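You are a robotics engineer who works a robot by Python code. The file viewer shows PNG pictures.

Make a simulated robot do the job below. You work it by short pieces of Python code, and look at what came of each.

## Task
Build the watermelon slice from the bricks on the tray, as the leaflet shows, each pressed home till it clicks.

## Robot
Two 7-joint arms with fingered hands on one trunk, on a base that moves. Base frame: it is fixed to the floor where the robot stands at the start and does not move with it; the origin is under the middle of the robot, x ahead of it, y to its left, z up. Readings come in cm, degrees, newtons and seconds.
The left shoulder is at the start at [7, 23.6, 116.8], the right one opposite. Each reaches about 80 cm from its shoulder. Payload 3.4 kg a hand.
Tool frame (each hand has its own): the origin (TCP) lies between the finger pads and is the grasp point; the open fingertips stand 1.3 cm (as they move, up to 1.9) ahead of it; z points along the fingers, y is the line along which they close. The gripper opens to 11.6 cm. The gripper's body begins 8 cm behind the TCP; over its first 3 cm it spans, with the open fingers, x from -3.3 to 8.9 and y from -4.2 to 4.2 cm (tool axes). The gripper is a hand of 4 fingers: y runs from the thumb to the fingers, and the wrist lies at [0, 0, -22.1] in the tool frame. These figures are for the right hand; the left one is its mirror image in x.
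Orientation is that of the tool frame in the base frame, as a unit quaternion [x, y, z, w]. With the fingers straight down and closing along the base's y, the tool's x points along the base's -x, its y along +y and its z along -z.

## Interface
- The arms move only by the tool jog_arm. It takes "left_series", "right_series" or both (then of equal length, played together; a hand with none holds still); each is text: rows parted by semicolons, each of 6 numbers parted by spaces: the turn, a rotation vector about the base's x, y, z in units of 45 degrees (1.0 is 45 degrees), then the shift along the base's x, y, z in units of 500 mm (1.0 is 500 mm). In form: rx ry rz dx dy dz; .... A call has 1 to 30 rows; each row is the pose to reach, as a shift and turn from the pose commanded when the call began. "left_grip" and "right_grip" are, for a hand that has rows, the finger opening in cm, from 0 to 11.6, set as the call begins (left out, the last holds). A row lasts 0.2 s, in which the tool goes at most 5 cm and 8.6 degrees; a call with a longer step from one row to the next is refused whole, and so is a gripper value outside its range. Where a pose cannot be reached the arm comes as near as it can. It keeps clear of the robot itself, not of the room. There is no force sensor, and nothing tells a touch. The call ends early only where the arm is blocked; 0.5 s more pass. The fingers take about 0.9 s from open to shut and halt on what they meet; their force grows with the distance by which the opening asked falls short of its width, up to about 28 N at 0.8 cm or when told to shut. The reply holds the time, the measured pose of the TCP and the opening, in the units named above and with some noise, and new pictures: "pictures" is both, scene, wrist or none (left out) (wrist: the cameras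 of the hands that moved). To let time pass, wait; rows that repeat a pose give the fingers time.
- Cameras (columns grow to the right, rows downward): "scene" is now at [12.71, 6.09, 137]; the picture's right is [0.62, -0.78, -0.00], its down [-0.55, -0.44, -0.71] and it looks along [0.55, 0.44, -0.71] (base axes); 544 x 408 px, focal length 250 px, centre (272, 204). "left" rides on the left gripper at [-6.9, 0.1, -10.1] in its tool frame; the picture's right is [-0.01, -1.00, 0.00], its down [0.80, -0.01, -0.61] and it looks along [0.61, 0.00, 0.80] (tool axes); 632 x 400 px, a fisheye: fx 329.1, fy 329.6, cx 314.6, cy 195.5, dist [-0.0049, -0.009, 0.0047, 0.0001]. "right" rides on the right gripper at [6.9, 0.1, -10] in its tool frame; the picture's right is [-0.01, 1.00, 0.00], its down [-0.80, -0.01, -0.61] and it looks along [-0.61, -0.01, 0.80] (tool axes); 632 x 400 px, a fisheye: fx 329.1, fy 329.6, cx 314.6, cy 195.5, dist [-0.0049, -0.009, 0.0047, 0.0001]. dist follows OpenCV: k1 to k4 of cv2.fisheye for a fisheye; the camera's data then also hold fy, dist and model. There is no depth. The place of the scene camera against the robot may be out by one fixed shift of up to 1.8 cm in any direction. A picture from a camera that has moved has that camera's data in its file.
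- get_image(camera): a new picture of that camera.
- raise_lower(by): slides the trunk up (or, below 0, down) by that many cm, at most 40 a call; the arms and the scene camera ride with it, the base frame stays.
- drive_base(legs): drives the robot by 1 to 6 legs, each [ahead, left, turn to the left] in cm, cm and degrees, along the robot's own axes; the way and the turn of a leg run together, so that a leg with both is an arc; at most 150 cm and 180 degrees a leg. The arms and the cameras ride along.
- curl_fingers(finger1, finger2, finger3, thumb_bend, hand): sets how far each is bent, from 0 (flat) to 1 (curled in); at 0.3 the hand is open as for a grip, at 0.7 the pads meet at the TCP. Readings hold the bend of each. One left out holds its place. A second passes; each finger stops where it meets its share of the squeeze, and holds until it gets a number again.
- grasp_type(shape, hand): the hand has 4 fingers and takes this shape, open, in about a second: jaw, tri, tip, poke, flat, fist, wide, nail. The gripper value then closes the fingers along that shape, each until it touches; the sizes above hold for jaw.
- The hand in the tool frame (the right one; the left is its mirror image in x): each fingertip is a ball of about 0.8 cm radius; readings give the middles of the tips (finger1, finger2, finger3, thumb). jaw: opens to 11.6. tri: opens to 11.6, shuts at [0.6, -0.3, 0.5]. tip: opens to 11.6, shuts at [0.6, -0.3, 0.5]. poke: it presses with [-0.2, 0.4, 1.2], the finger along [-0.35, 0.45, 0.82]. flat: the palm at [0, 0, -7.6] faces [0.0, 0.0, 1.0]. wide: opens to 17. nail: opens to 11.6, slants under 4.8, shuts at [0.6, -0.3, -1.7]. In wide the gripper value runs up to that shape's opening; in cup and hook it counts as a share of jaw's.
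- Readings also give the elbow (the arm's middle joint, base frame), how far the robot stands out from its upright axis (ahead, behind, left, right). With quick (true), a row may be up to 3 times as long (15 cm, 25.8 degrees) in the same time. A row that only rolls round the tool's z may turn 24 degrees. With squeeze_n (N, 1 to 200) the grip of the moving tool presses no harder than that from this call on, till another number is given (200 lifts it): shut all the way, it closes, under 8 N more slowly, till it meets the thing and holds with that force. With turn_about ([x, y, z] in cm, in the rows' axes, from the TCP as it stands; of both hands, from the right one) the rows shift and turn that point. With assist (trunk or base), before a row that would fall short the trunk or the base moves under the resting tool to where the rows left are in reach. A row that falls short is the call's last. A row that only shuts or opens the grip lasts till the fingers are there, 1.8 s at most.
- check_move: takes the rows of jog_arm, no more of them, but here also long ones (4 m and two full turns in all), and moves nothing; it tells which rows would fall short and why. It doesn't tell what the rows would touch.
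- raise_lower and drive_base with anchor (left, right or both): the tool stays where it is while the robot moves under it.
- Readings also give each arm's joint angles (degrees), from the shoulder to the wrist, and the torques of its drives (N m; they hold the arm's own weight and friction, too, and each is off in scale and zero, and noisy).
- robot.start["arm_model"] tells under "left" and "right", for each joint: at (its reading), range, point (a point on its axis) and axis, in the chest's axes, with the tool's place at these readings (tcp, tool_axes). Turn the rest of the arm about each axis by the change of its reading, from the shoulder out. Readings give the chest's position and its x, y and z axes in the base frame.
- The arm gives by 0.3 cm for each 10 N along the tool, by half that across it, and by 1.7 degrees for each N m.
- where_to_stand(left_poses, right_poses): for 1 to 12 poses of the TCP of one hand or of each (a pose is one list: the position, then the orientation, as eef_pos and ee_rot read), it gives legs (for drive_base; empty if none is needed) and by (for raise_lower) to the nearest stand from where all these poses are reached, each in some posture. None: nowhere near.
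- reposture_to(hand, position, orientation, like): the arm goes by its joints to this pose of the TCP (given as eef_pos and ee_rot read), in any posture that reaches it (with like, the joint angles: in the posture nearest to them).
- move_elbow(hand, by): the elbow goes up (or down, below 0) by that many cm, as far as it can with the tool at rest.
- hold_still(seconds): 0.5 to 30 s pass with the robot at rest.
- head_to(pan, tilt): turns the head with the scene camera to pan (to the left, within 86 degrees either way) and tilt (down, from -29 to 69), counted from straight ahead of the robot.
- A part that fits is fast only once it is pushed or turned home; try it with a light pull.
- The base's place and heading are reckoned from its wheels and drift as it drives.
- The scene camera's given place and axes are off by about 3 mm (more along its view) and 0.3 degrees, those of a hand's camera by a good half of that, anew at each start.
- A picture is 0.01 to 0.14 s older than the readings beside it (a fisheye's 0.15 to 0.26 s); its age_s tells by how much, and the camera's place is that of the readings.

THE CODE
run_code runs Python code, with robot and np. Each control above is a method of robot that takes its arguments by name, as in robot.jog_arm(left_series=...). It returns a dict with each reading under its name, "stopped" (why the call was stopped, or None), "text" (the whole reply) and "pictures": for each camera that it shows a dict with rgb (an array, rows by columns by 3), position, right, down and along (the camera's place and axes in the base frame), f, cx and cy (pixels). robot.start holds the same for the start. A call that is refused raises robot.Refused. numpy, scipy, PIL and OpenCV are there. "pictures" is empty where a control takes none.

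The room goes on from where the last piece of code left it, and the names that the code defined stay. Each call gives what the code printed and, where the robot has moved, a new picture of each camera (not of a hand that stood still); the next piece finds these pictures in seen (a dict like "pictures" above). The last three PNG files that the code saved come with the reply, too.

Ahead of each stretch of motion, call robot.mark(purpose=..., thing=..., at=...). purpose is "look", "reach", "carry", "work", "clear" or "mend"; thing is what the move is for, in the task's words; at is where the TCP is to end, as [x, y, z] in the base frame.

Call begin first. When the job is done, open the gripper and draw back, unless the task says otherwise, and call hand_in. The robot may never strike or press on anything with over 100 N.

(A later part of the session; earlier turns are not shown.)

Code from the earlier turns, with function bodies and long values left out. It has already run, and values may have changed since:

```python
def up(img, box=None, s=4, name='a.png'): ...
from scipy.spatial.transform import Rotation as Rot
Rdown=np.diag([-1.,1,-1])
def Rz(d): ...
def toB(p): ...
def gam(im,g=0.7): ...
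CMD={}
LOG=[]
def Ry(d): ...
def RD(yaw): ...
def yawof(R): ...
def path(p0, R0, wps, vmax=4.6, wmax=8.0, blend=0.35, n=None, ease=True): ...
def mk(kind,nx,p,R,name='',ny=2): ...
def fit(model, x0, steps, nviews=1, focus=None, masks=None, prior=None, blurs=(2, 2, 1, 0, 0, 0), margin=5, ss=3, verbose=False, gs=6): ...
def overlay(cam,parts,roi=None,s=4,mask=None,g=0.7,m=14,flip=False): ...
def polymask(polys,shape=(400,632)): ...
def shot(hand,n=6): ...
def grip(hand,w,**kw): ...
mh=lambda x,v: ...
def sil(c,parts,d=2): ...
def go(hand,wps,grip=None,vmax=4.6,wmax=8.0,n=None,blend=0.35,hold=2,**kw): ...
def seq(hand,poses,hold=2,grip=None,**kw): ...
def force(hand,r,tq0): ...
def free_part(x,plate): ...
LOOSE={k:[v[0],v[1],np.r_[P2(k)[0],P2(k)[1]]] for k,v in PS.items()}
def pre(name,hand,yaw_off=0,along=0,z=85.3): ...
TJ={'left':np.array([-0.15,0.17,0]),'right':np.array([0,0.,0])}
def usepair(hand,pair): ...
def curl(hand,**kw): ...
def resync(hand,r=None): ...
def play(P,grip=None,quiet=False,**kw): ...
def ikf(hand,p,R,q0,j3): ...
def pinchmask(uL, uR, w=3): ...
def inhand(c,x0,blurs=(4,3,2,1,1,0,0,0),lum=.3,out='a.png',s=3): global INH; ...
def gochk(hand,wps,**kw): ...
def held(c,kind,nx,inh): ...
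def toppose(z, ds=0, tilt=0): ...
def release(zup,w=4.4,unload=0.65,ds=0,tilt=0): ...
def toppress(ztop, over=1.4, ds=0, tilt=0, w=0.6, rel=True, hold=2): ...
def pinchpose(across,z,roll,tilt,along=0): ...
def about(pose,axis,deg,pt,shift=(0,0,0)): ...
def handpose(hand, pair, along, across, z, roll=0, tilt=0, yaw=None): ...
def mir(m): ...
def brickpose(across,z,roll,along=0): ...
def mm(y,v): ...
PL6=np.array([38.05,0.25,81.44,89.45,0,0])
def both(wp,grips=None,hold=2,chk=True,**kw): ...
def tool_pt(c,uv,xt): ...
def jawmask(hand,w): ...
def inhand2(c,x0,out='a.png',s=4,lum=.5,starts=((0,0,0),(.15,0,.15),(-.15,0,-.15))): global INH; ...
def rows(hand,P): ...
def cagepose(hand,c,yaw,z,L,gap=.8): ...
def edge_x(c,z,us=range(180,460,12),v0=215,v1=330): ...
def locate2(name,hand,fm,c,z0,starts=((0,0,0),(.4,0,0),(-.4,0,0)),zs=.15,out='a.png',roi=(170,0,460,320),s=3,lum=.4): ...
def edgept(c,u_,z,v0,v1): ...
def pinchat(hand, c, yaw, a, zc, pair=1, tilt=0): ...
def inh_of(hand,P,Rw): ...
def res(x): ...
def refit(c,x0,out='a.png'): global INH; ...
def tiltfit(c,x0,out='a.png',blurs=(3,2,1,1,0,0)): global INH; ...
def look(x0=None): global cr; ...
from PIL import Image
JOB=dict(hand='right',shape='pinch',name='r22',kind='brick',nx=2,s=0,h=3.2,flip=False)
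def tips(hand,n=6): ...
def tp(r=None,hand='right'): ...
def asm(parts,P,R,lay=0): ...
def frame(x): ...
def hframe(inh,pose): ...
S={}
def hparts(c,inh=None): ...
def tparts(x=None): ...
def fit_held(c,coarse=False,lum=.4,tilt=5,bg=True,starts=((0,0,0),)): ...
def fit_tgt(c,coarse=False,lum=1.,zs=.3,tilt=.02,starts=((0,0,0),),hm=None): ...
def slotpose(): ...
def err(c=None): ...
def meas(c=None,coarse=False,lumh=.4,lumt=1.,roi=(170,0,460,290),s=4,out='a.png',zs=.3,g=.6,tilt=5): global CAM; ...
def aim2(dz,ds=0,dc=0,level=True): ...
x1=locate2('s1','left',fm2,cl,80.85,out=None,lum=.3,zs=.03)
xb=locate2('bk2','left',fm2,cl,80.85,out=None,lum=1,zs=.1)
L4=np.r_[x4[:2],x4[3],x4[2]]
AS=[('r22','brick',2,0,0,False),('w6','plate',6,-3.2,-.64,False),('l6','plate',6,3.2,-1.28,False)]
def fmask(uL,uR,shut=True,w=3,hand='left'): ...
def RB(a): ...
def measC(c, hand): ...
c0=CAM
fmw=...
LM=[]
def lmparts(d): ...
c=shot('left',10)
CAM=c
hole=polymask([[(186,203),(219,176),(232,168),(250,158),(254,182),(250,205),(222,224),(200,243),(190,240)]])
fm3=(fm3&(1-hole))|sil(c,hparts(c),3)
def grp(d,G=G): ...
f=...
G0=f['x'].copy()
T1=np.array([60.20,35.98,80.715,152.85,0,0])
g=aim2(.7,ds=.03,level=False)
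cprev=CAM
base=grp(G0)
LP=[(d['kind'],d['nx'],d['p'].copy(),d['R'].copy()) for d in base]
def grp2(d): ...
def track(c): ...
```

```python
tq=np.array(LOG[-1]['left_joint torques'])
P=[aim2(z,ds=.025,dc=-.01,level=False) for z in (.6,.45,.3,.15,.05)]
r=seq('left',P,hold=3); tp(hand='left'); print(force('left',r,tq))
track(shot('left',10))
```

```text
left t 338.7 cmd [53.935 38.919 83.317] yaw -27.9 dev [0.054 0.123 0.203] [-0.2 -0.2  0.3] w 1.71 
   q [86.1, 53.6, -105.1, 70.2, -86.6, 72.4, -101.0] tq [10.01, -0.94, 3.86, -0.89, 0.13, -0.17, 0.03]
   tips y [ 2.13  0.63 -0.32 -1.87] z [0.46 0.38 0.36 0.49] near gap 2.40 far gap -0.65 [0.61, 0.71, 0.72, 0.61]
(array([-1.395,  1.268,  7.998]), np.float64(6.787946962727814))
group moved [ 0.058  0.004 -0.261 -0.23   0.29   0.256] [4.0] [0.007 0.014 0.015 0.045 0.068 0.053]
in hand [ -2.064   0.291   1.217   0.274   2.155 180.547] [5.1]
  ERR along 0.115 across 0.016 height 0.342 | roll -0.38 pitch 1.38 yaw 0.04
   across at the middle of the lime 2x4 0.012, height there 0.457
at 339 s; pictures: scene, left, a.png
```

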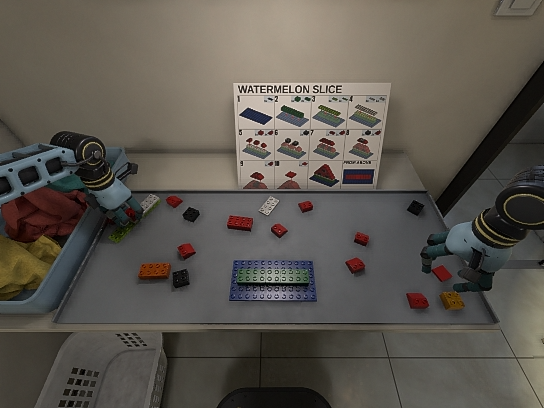

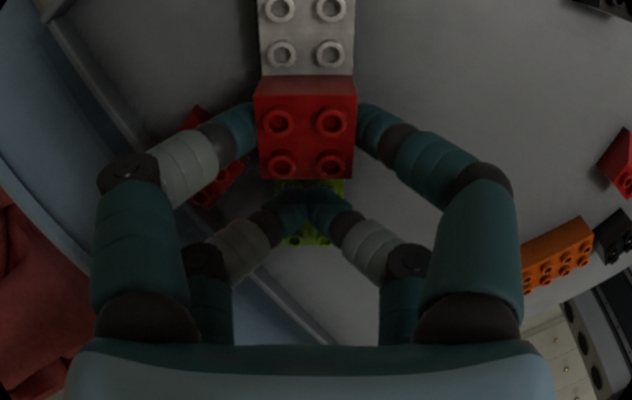

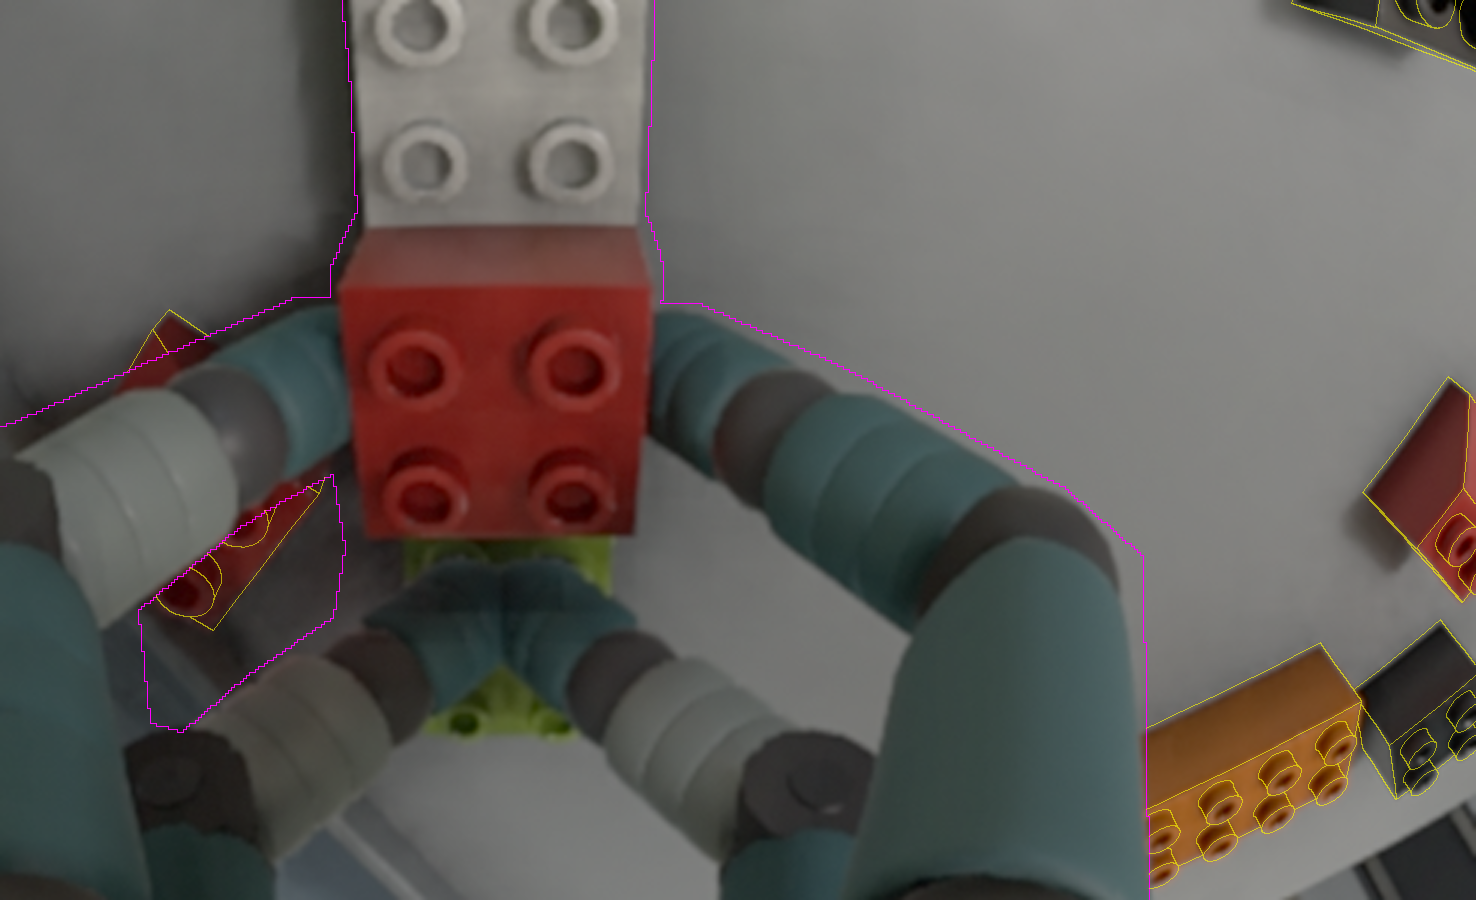

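```python
p,R=CMD['left']; u=slotpose()[1][:,0]
tq=np.array(LOG[-2]['left_joint torques'])
P=[(p+[0,0,.42],R),(p+[0,0,.45]-u*.07,R),(p+[0,0,.45]-u*.14,R),(p+[0,0,.3]-u*.14,R),(p+[0,0,.1]-u*.13,R),(p+[0,0,-.05]-u*.13,R)]
r=seq('left',P,hold=3); tp(hand='left'); print(force('left',r,tq))
T1=S['tx'].copy()*0+T1
def track(c,d00=(0,0,0)):
    best=None
    for d0_ in ((0,0,0),(.1,0,0),(0,.1,0),(-.1,0,0)):
        f=fit(lambda d,v:(c,grp2(d)),np.r_[np.add(d0_,d00),0,0,0],[.03,.03,.05,.3,.3,.3],masks=[fm3],blurs=(1.5,1,1,0,0,0),prior=[.5,.5,.3,.3,.3,.3],lum=.4)
        if best is None or f['rms'][0]<best['rms'][0]: best=f
    f=best; d=f['x']; print('group moved',d,f['rms'])
    S['tx']=T1+d; fh=fit_held(c,False,lum=.6,bg=False); print('in hand',S['inh'],fh['rms'])
    Image.fromarray(overlay(c,grp2(f['x'])+hparts(c),roi=(140,0,632,300),s=3,mask=fm3,g=.6)).save('a.png')
    e,a=err(); print('   across at the middle of the lime 2x4 %.3f, height at its near studs %.3f, far studs %.3f, at the far end of the 2x6 %.3f'%(e[1]-4.8*np.radians(a[2]),e[2]+2.4*np.radians(a[1]),e[2]+7.2*np.radians(a[1]),e[2]-8*np.radians(a[1])))
track(shot('left',10),(0,0,-.2))
```

```text
left t 340.8 cmd [54.05  38.859 83.267] yaw -27.9 dev [ 0.123 -0.071  0.303] [-0.2 -0.2  0.1] w 1.71 
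   q [86.0, 53.1, -104.9, 69.8, -86.6, 72.4, -101.1] tq [10.56, -0.57, 4.05, -0.58, 0.22, -0.46, 0.12]
   tips y [ 2.13  0.63 -0.32 -1.87] z [0.46 0.38 0.36 0.49] near gap 2.40 far gap -0.65 [0.61, 0.71, 0.72, 0.61]
(array([-1.023,  1.239,  6.678]), np.float64(5.75846732555472))
group moved [ 0.046  0.052 -0.323 -0.129  0.236  0.335] [4.0]
in hand [ -2.042   0.286   1.211  -0.354   2.409 179.446] [5.0]
  ERR along -0.014 across 0.048 height 0.325 | roll -0.94 pitch 2.04 yaw -1.17
   across at the middle of the lime 2x4 0.145, height at its near studs 0.411, far studs 0.581, at the far end of the 2x6 0.041
at 341 s; pictures: scene, a.png
```

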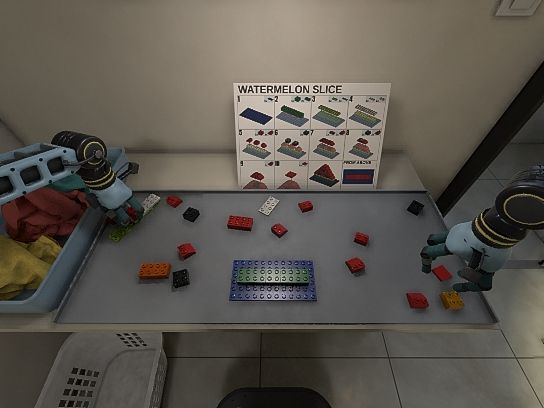

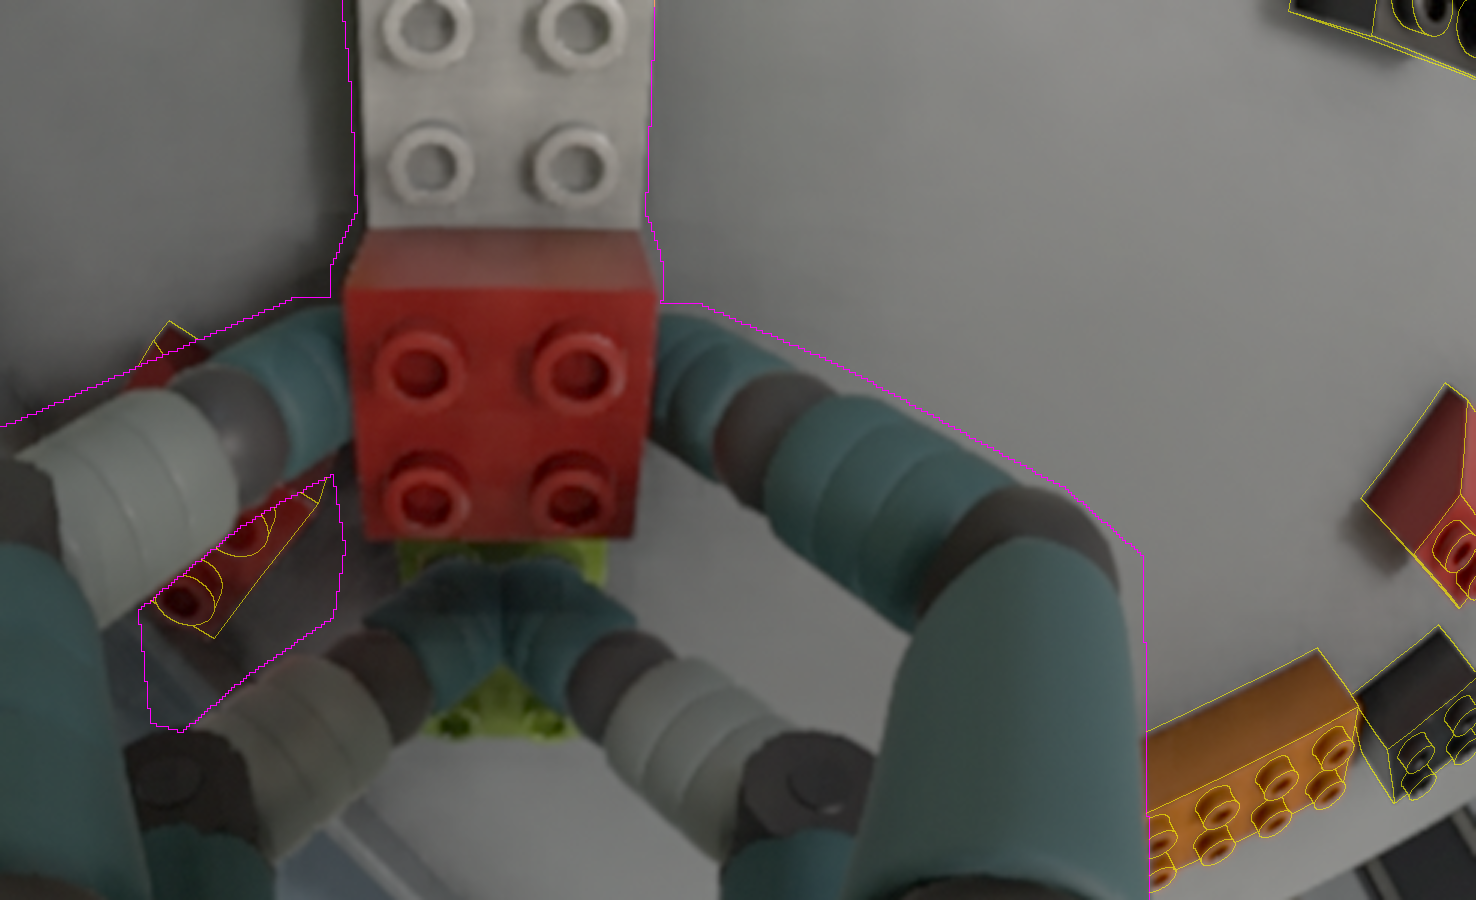

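```python
p,R=CMD['left']; Pa,Ra=hframe(S['inh'],CMD['left']); u=Ra[:,0]*[1,1,0]; v=Ra[:,1]*[1,1,0]
P=[about((p,R),v,-2*t,Pa,v*.11*min(1,2*t)+[0,0,.08*(1-t)]) for t in (.25,.5,.75,1)]
r=seq('left',P,hold=3); tp(hand='left'); print(force('left',r,tq))
track(shot('left',10),(0,0,-.2))
```

```text
left t 342.3 cmd [54.037 38.741 83.337] yaw -27.9 dev [0.08  0.033 0.283] [ 0.  -0.5  0.2] w 1.71 
   q [86.2, 51.5, -105.2, 68.1, -86.7, 74.3, -101.1] tq [10.35, -1.47, 3.9, -0.71, 0.4, -0.21, 0.09]
   tips y [ 2.13  0.63 -0.32 -1.87] z [0.46 0.38 0.36 0.49] near gap 2.40 far gap -0.65 [0.61, 0.71, 0.72, 0.61]
(array([-1.274,  2.07 ,  7.508]), np.float64(6.31162168804877))
group moved [ 0.027 -0.077 -0.325 -0.134  0.134  0.668] [4.0]
in hand [ -2.071   0.3     1.194  -0.493   4.038 179.442] [5.1]
  ERR along 0.007 across 0.028 height 0.322 | roll -1.34 pitch 1.92 yaw -1.20
   across at the middle of the lime 2x4 0.128, height at its near studs 0.402, far studs 0.562, at the far end of the 2x6 0.054
at 342 s; pictures: scene, a.png
```

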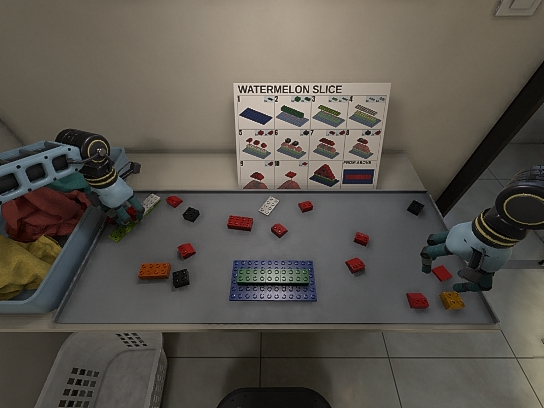

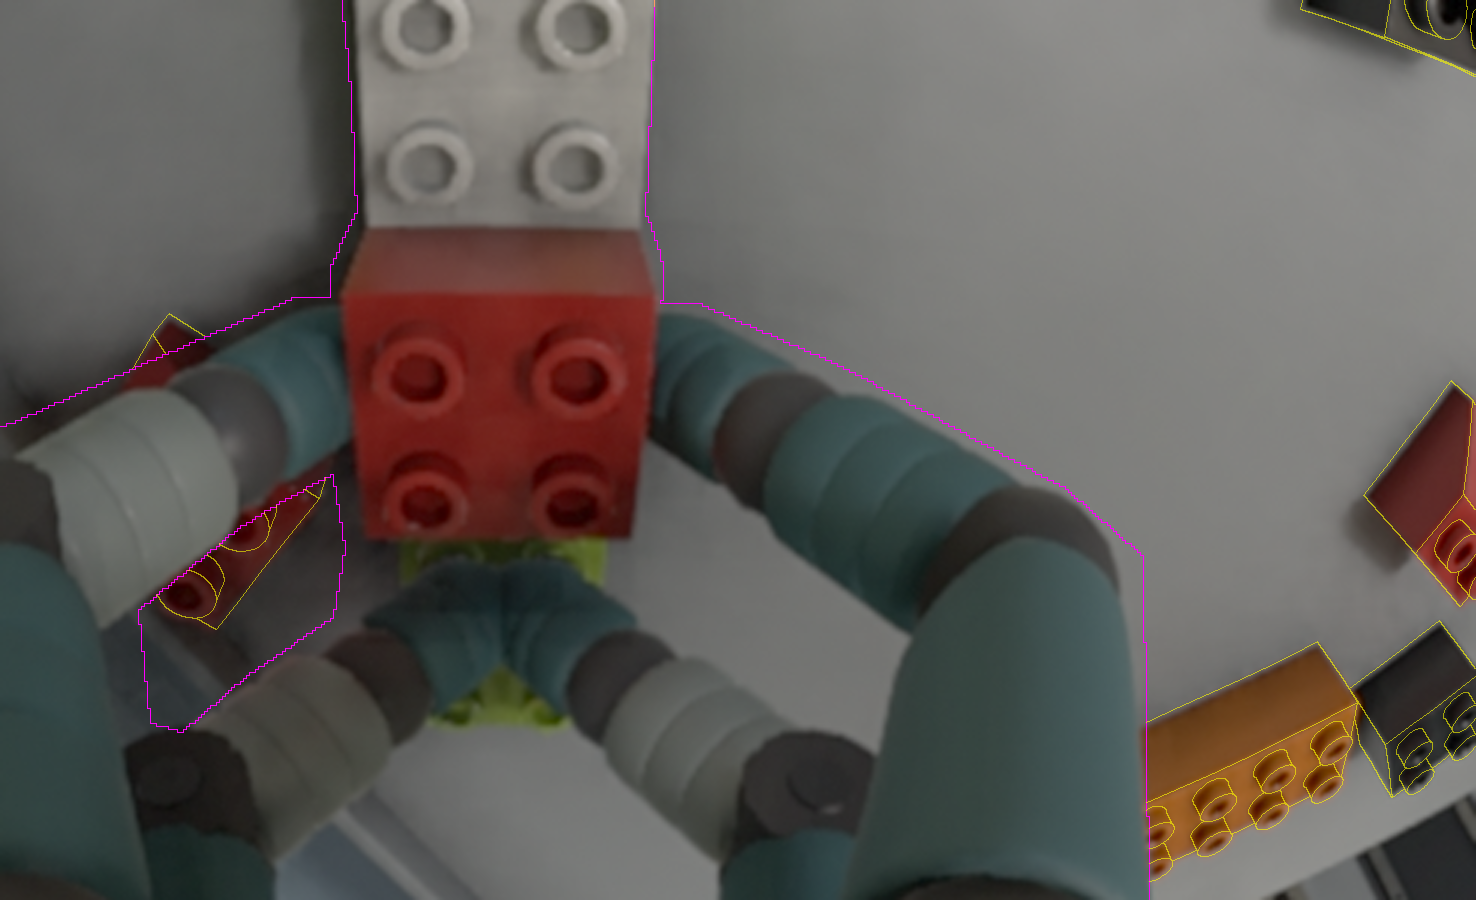

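```python
p,R=CMD['left']
P=[(p-v*d,R) for d in (.12,.22,.30,.37)]
r=seq('left',P,hold=3); tp(hand='left'); print(force('left',r,tq))
track(shot('left',10),(0,0,-.2))
```

```text
left t 343.8 cmd [54.213 39.066 83.337] yaw -27.9 dev [ 0.035 -0.134  0.063] [-0.1 -0.2  0.2] w 1.72 
   q [85.9, 51.2, -105.1, 67.1, -86.4, 74.5, -102.0] tq [12.09, 0.41, 4.22, -1.93, -0.5, -0.36, 0.2]
   tips y [ 2.13  0.63 -0.32 -1.95] z [0.46 0.38 0.36 0.33] near gap 2.48 far gap -0.65 [0.61, 0.71, 0.72, 0.61]
(array([-2.196, -1.649,  4.553]), np.float64(3.0755231520122037))
group moved [ 0.128  0.072 -0.244 -0.131  0.204  0.321] [3.9]
in hand [ -2.064   0.253   1.215   0.164   3.967 178.815] [5.0]
  ERR along 0.021 across -0.123 height 0.244 | roll -0.44 pitch 1.56 yaw -1.81
   across at the middle of the lime 2x4 0.029, height at its near studs 0.309, far studs 0.440, at the far end of the 2x6 0.025
at 344 s; pictures: scene, a.png
```

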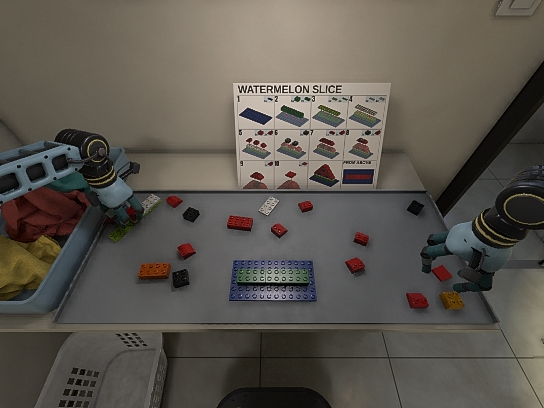

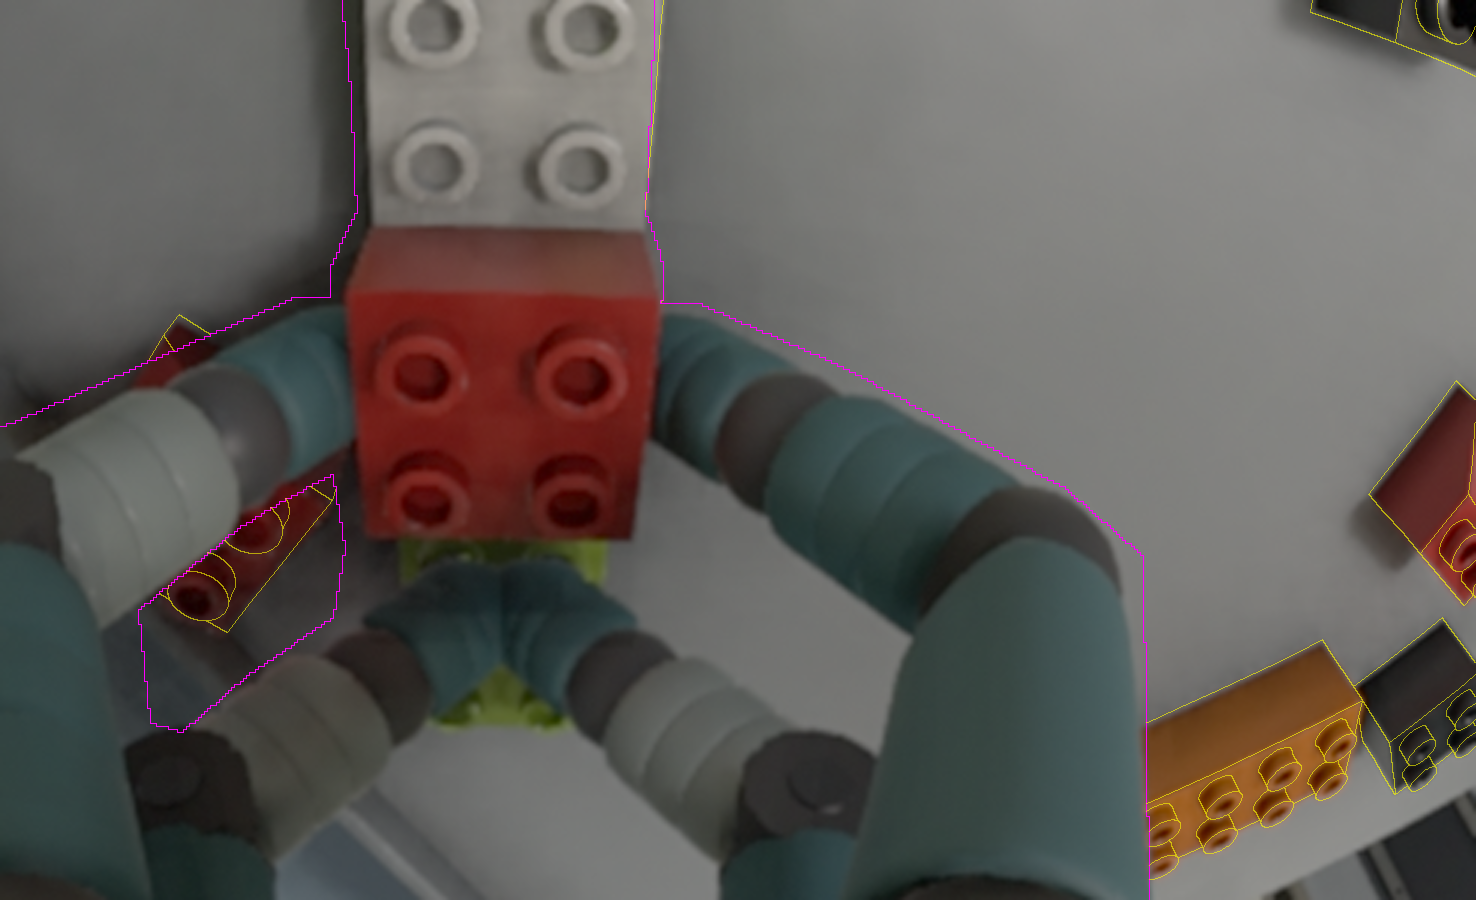

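```python
p,R=CMD['left']; Pa,Ra=hframe(S['inh'],CMD['left']); piv=Pa-Ra[:,0]*2.4
P=[about((p,R),[0,0,1],2.2*t,piv,v*.06*t+[0,0,-.2*t]) for t in (.25,.5,.75,1)]
r=seq('left',P,hold=3); tp(hand='left'); print(force('left',r,tq))
track(shot('left',10),(0,0,-.3))
```

```text
left t 345.3 cmd [54.115 38.859 83.137] yaw -25.7 dev [0.079 0.173 0.263] [-0.3 -0.1 -0.2] w 1.72 
   q [85.7, 50.9, -104.9, 66.7, -86.1, 74.6, -100.3] tq [9.85, -0.18, 3.24, -0.7, 0.24, -0.31, 0.27]
   tips y [ 2.13  0.63 -0.32 -1.95] z [0.46 0.38 0.36 0.39] near gap 2.48 far gap -0.65 [0.61, 0.71, 0.72, 0.61]
(array([-0.075,  0.552,  7.804]), np.float64(7.6818767092836655))
group moved [ 0.065  0.051 -0.384  0.275  0.306  0.169] [4.1]
in hand [ -2.04    0.264   1.185   0.133   3.928 177.019] [5.0]
  ERR along -0.002 across -0.067 height 0.222 | roll -0.29 pitch 1.42 yaw -1.81
   across at the middle of the lime 2x4 0.085, height at its near studs 0.281, far studs 0.400, at the far end of the 2x6 0.024
at 345 s; pictures: scene, a.png
```

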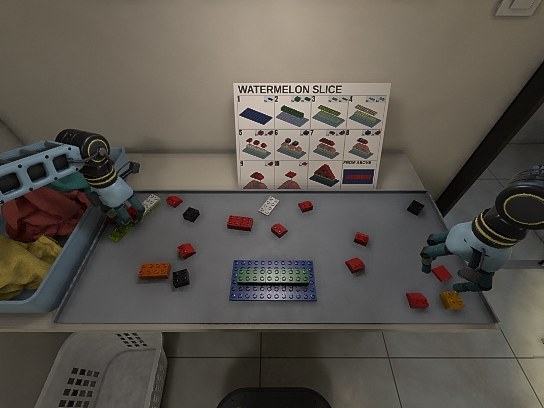

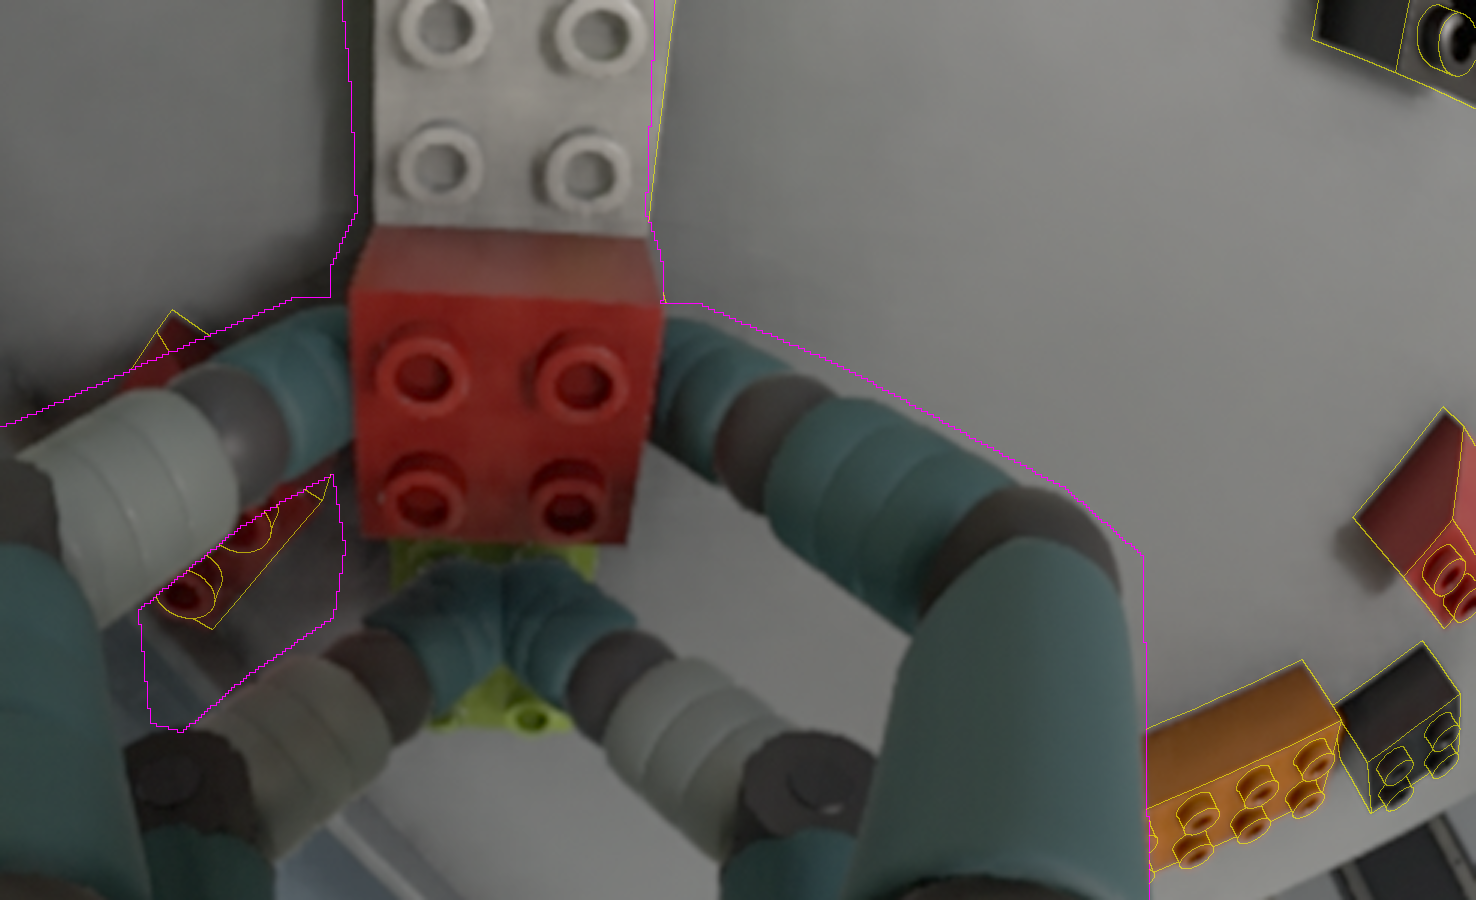

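```python
p,R=CMD['left']; Pa,Ra=hframe(S['inh'],CMD['left']); ya=yawof(Ra@Rdown); print(Pa,ya)
u=Rz(ya)[:,0]; Rh=RD(ya-180)
def tpose(hand,C,z,Rh,pair=0): 
    sg=1 if hand=='left' else -1
    return np.r_[C[:2],z]-Rh@(TJ[hand]+[{0:0,1:-1.9,2:1.9}[pair]*sg,0,0]),Rh
g0=tpose('left',Pa,85.1,Rh,1); g=tpose('left',Pa-u*5.1,85.1,Rh)
robot.mark(purpose='work',thing='white 2x6 plate on the lime 2x4',at=toB(g[0]-[0,0,1.5]).tolist())
P=[(p+[0,0,.22],R),(p+[0,0,.33],R),(p+[0,0,.4],R),(p+[0,0,.55],R)]+path(p+[0,0,.55],R,[g0,g],vmax=1.6,blend=.15)
r=seq('left',P,hold=3,grip=4.2)
c=shot('left',10); CAM=c
up(gam(c['rgb'],.6),(200,0,420,260),4,'b.png')
AS4=AS+[('l4','plate',4,-4.8,-1.28,False)]
fm=jawmask('left',4.2)
xa=np.r_[Pa[:2],Pa[2]+.35,ya,0,0]; Rt=Rz(ya); 
fa=fit(lambda x,v:(c,asm(AS,*frame(x),lay=5)),xa,[.03,.03,.05,.3,.4,.4],masks=[fm],blurs=(4,3,2,1,1,0,0,0),prior=[1,1,1,3,3,3],lum=.7); xa=fa['x']; print(xa,fa['rms'])
Image.fromarray(overlay(c,asm(AS4,*frame(xa),lay=5),roi=(200,0,420,260),s=4,mask=fm,g=.6)).save('a.png')
```

```text
[56.021 38.251 81.858] 151.3062984309011
left t 348.2 cmd [60.281 35.726 85.1  ] yaw -28.7 dev [-0.006 -0.013  0.04 ] [0.1 0.3 0.2] w 4.2 
   q [84.7, 36.4, -101.4, 46.2, -83.1, 76.7, -109.1] tq [15.81, 0.7, 4.04, -1.07, 0.01, -0.18, 0.17]
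[ 56.119  38.29   82.126 151.101  -0.377  -1.9  ] [6.1]
at 348 s; pictures: scene, left, b.png, a.png
```

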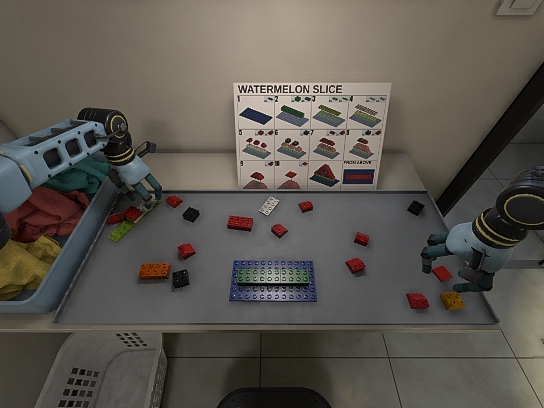

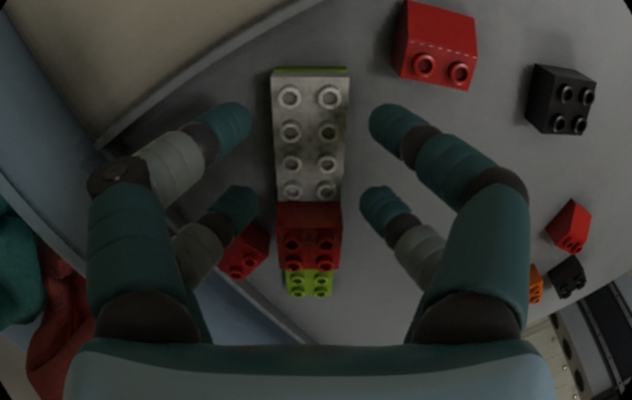

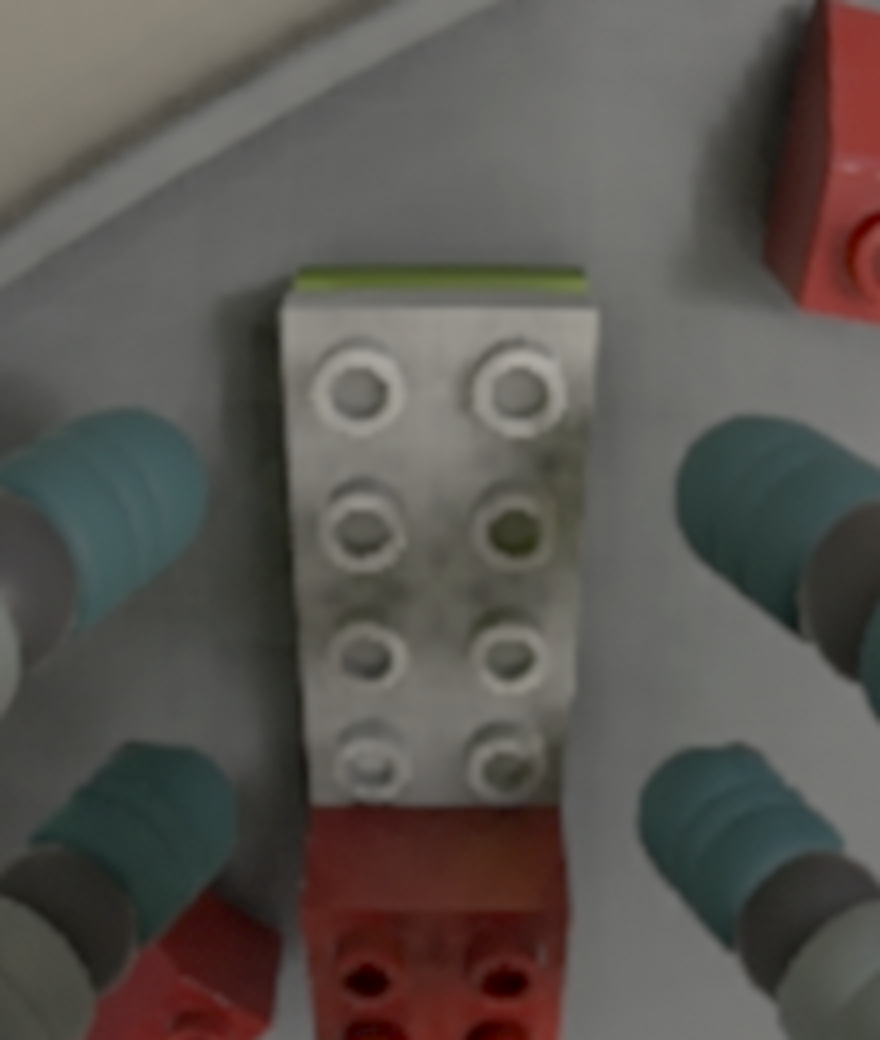

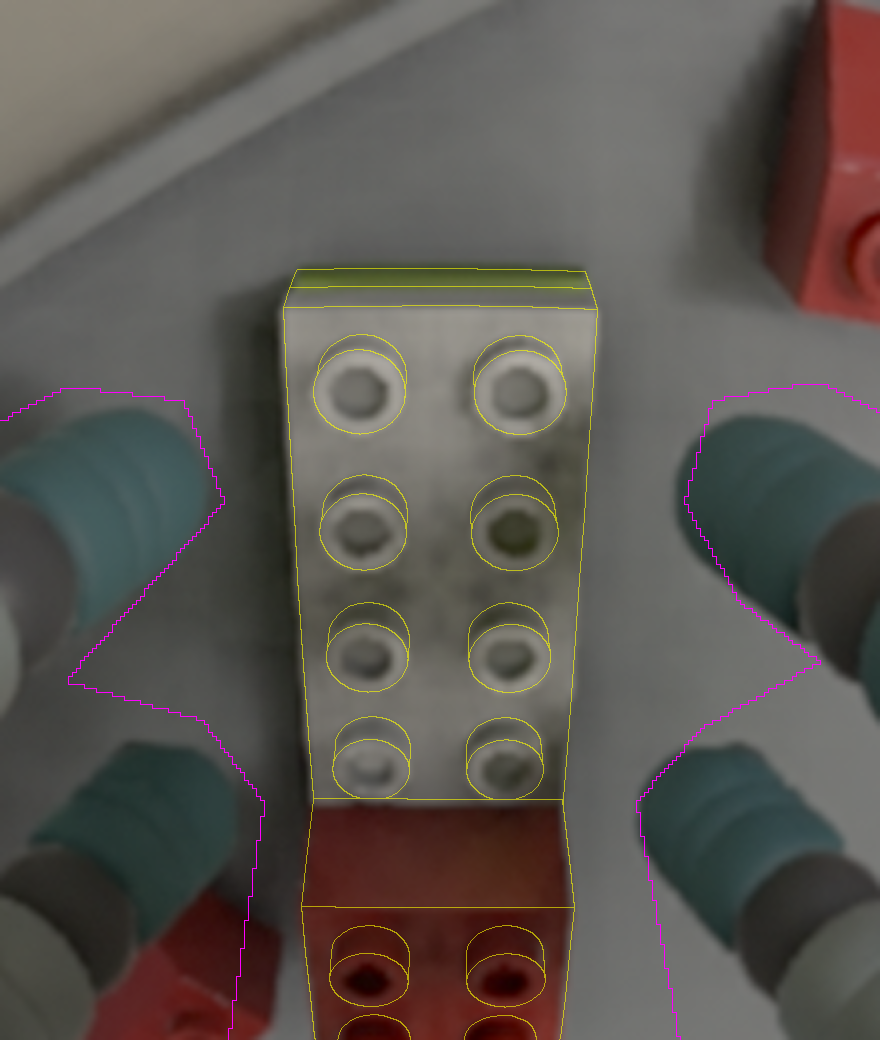

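```python
def press(hand,C,ztop,Rh,pair=0,over=1.4,w=.6,hold=2,z0=None):
    tq=np.array(LOG[-1][hand+'_joint torques']); zc=ztop+1.2; z0=CMD[hand][0][2] if z0 is None else z0
    zs=[z0,z0-(z0-zc-.75)*.3,zc+.75,zc+.4]+list(np.linspace(zc,zc-over,int(np.ceil(over/.37))+1))
    r=seq(hand,[tpose(hand,C,z,Rh,pair) for z in zs],grip=w,hold=hold); print('   force',force(hand,r,tq)); tp(r,hand); return r
Pa=xa[:3]; u=Rz(xa[3])[:,0]; Rh=RD(xa[3]-180)
r=press('left',Pa-u*5.0,82.48,Rh)
c=shot('left',8); up(gam(c['rgb'],.6),(200,0,420,260),4,'b.png')
```

```text
left t 351.0 cmd [60.283 35.798 82.28 ] yaw -28.9 dev [ 0.049 -0.071  1.29 ] [ 0.  -0.8  0.5] w 0.62 
   q [82.2, 34.7, -100.9, 42.6, -82.9, 74.2, -110.9] tq [0.67, -1.06, -1.97, 0.84, 0.34, -0.15, 0.12]
   force (array([-0.134,  1.812, 28.686]), np.float64(28.496619194581683))
   tips y [ 0.92  1.11 -1.12 -1.19] z [0.43 0.37 0.61 0.51] near gap 0.51 far gap 0.63 [0.7, 0.68, 0.68, 0.68]
at 351 s; pictures: scene, left, b.png
```

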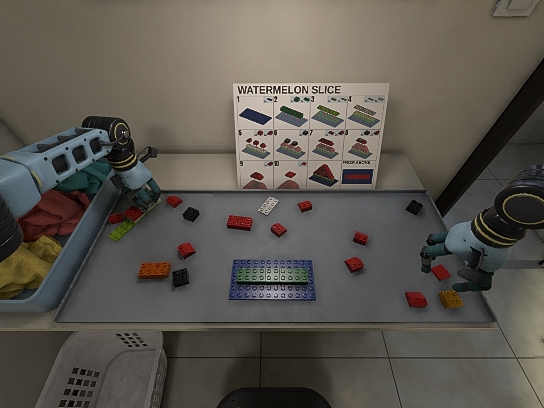

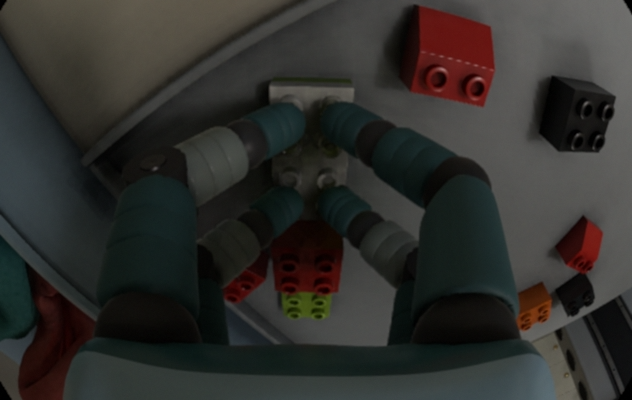

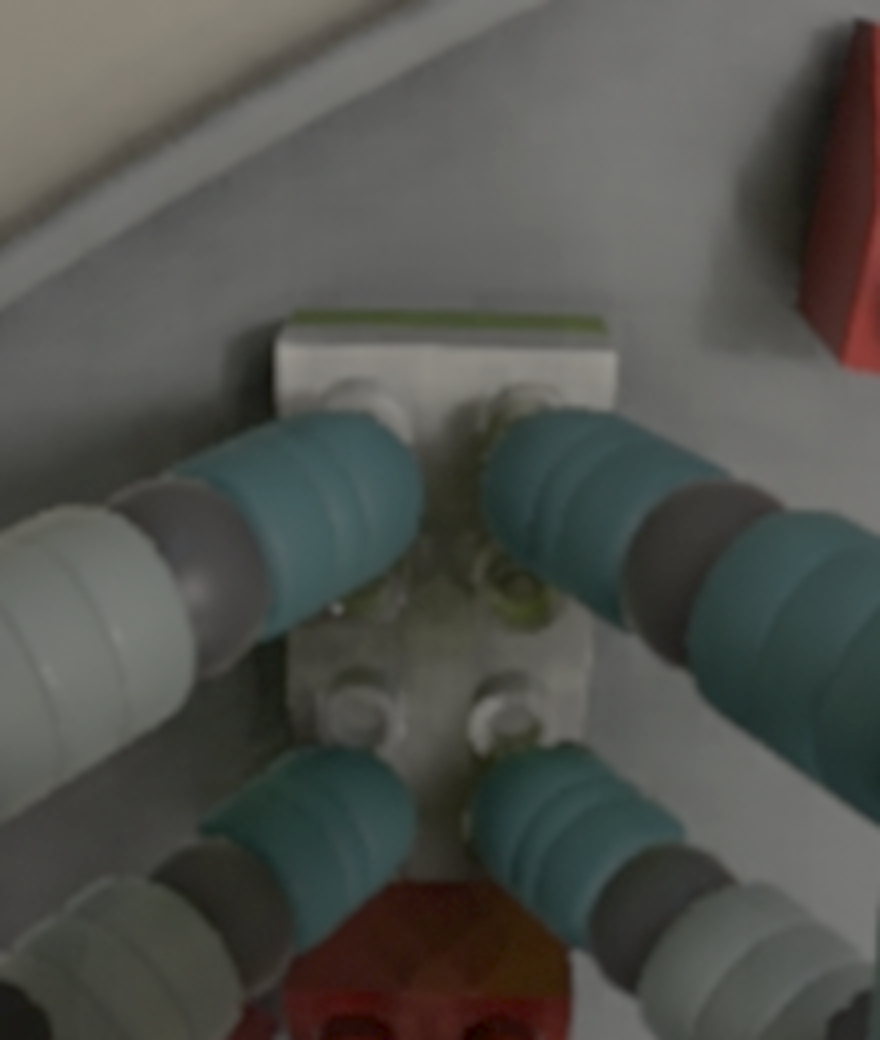

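```python
p,R=CMD['left']; Rg=Rh@Ry(7)
def gpose(hand,C,zc,R,pair=1):
    # the pair's tip centres at C, height zc
    sg=1 if hand=='left' else -1
    return np.r_[C[:2],zc]-R@(TJ[hand]+[{0:0,1:-1.9,2:1.9}[pair]*sg,0,.5]),R
gh=gpose('left',Pa,82.03+2.7,Rg); robot.mark(purpose='reach',thing='red 2x2 brick with the plates',at=toB(gpose('left',Pa,82.9,Rg)[0]).tolist())
r=seq('left',[(p+[0,0,z],R) for z in (.8,1.6,2.3)],hold=0,quiet=True)
p,R=CMD['left']
P=[(p+[0,0,.5],R),(p+[0,0,.7],R),(p+[0,0,.7]+u*.1,R)]+path(p+[0,0,.7]+u*.1,R,[gh],vmax=1.8)
r=seq('left',P,hold=3,grip=4.1)
c=shot('left',8); CAM=c; fm=jawmask('left',4.1)
fa=fit(lambda x,v:(c,asm(AS4,*frame(x),lay=5)),np.r_[Pa[:2],82.03,xa[3],0,0],[.03,.03,.05,.3,.4,.4],masks=[fm],blurs=(4,3,2,1,1,0,0,0),prior=[1,1,1,3,3,3],lum=.7); xa=fa['x']; print(xa,fa['rms'])
Image.fromarray(overlay(c,asm(AS4,*frame(xa),lay=5),roi=(200,0,420,260),s=4,mask=fm,g=.6)).save('a.png')
```

```text
left t 354.6 cmd [54.308 39.096 85.476] yaw -28.9 dev [ 0.015 -0.155  0.094] [ 0.2 -0.   0.1] w 4.15 
   q [88.5, 47.6, -106.4, 62.6, -84.6, 80.7, -104.2] tq [13.72, -0.61, 5.15, -1.7, 0.09, 0.06, 0.12]
[ 56.094  38.393  81.957 150.7     0.003  -0.11 ] [5.4]
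at 355 s; pictures: scene, left, a.png
```

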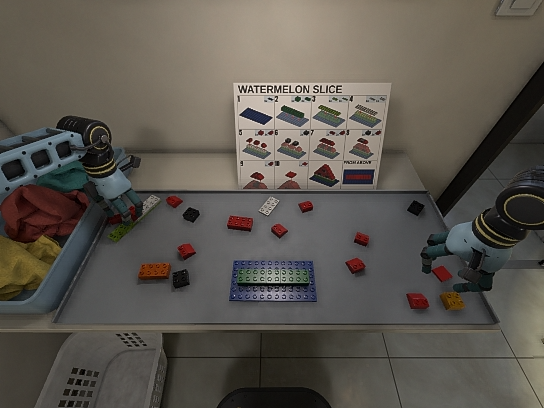

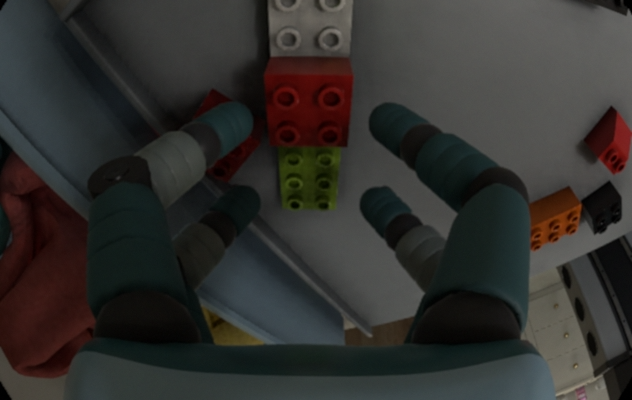

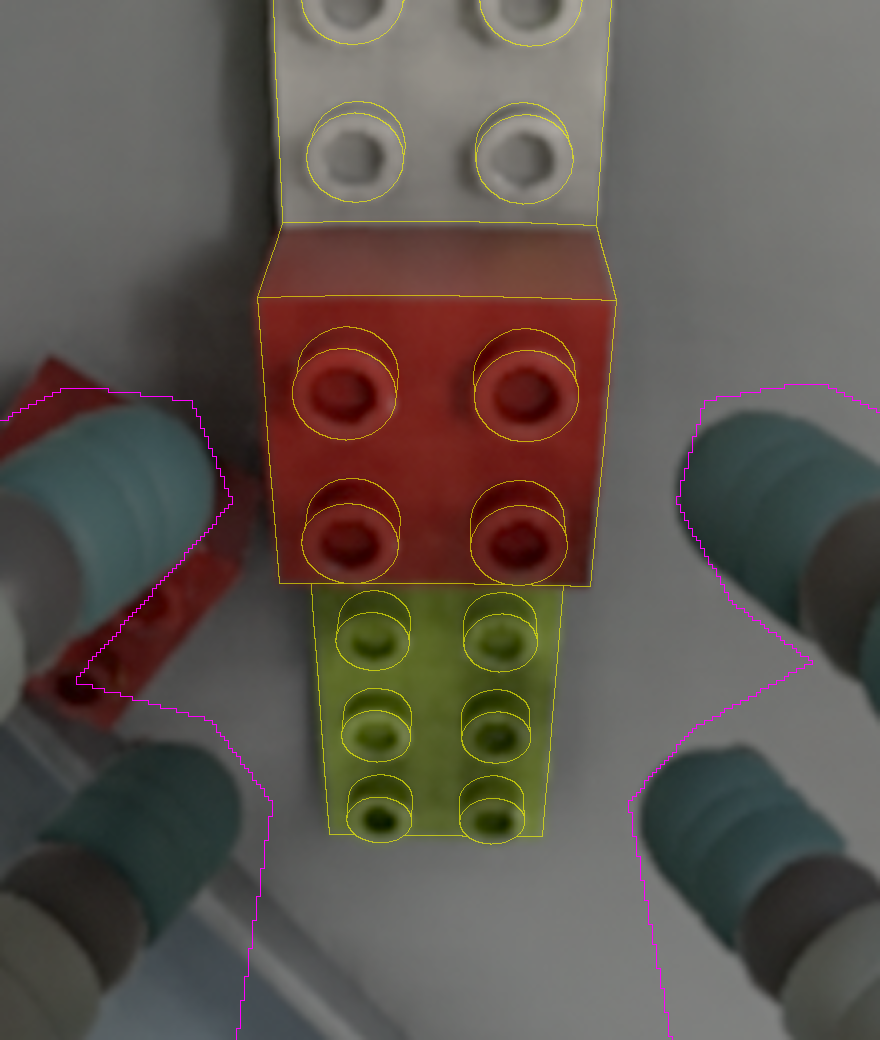

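```python
Pa=xa[:3]; Rg=RD(xa[3]-180)@Ry(7); g=gpose('left',Pa,82.82,Rg)
r=go('left',[g],vmax=1.3,hold=1)
r=grip('left',0,squeeze_n=2); tp(hand='left')
JOB.update(hand='left',name='r22',kind='brick',nx=2,s=0,h=3.2,flip=False)
robot.mark(purpose='carry',thing='lime and white plates with the red 2x2',at=toB(np.array([38.05,2.2,86.1])).tolist())
r=seq('left',[(g[0]+[0,0,z],Rg) for z in (0,0,.4,1.2,2.4,3.6,4.4)],hold=1,grip=0,squeeze_n=200); tp(hand='left')
r=curl('left',finger2=.54,finger3=.54); tp(hand='left')
c=shot('left',8); CAM=c
S.update(held=AS4,inh=np.array([-2.05,.3,1.3,0,7,180.]),fm=fmask(256,352,shut=False),tp='model',tx=np.array(PL6,float),slot=(0,3.2,False))
f=fit_held(c,True,lum=.6,bg=False,tilt=15); print(S['inh'],f['rms'],f['sd'])
Image.fromarray(overlay(c,hparts(c),roi=(190,0,430,290),s=4,mask=S['fm'],g=.6)).save('a.png')
```

```text
left t 355.8 cmd [54.289 39.211 83.566] yaw -29.3 dev [0.127 0.037 0.144] [0.4 0.1 0.2] w 4.15 
   q [86.3, 46.4, -106.6, 60.5, -84.9, 78.9, -105.3] tq [11.84, -0.84, 3.9, -1.08, 0.37, -0.24, 0.14]
left t 357.0 cmd [54.289 39.211 83.566] yaw -29.3 dev [ 0.092  0.026 -0.056] [0.2 0.1 0.1] w 2.66 
   q [86.2, 46.5, -106.5, 60.5, -84.7, 78.7, -105.4] tq [14.17, 0.1, 4.9, -1.43, 0.02, -0.01, 0.11]
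   tips y [ 2.24  1.51 -1.52 -2.42] z [0.41 0.4  0.39 0.45] near gap 3.06 far gap 1.43 [0.6, 0.65, 0.65, 0.59]
left t 358.9 cmd [54.289 39.211 87.966] yaw -29.3 dev [-0.076 -0.048 -0.026] [0.2 0.1 0.1] w 2.13 
   q [91.0, 48.9, -105.3, 64.4, -84.9, 83.9, -104.3] tq [14.47, -0.95, 5.42, -1.62, 0.07, 0.05, 0.1]
   tips y [ 2.02  0.31 -0.62 -2.09] z [0.44 0.2  0.23 0.29] near gap 2.51 far gap -0.67 [0.62, 0.73, 0.71, 0.6]
left t 360.1 cmd [54.289 39.211 87.966] yaw -29.3 dev [-0.067 -0.051 -0.026] [0.2 0.1 0.1] w 2.58 
   q [91.0, 48.9, -105.3, 64.3, -84.9, 84.0, -104.3] tq [13.99, -0.43, 5.26, -1.34, 0.04, -0.03, 0.13]
   tips [[-1.88, 2.02, 0.44], [1.93, 2.75, 0.54], [1.84, -3.01, 0.51], [-1.93, -2.12, 0.38]] [0.62, 0.57, 0.55, 0.6]
   tips y [ 2.02  2.75 -3.01 -2.12] z [0.44 0.54 0.51 0.38] near gap 2.54 far gap 4.16 [0.62, 0.57, 0.55, 0.6]
[ -2.118   0.1     1.202   0.224   4.057 180.453] [5.4] [0.004 0.003 0.008 0.094 0.059 0.038]
at 360 s; pictures: scene, left, a.png
```

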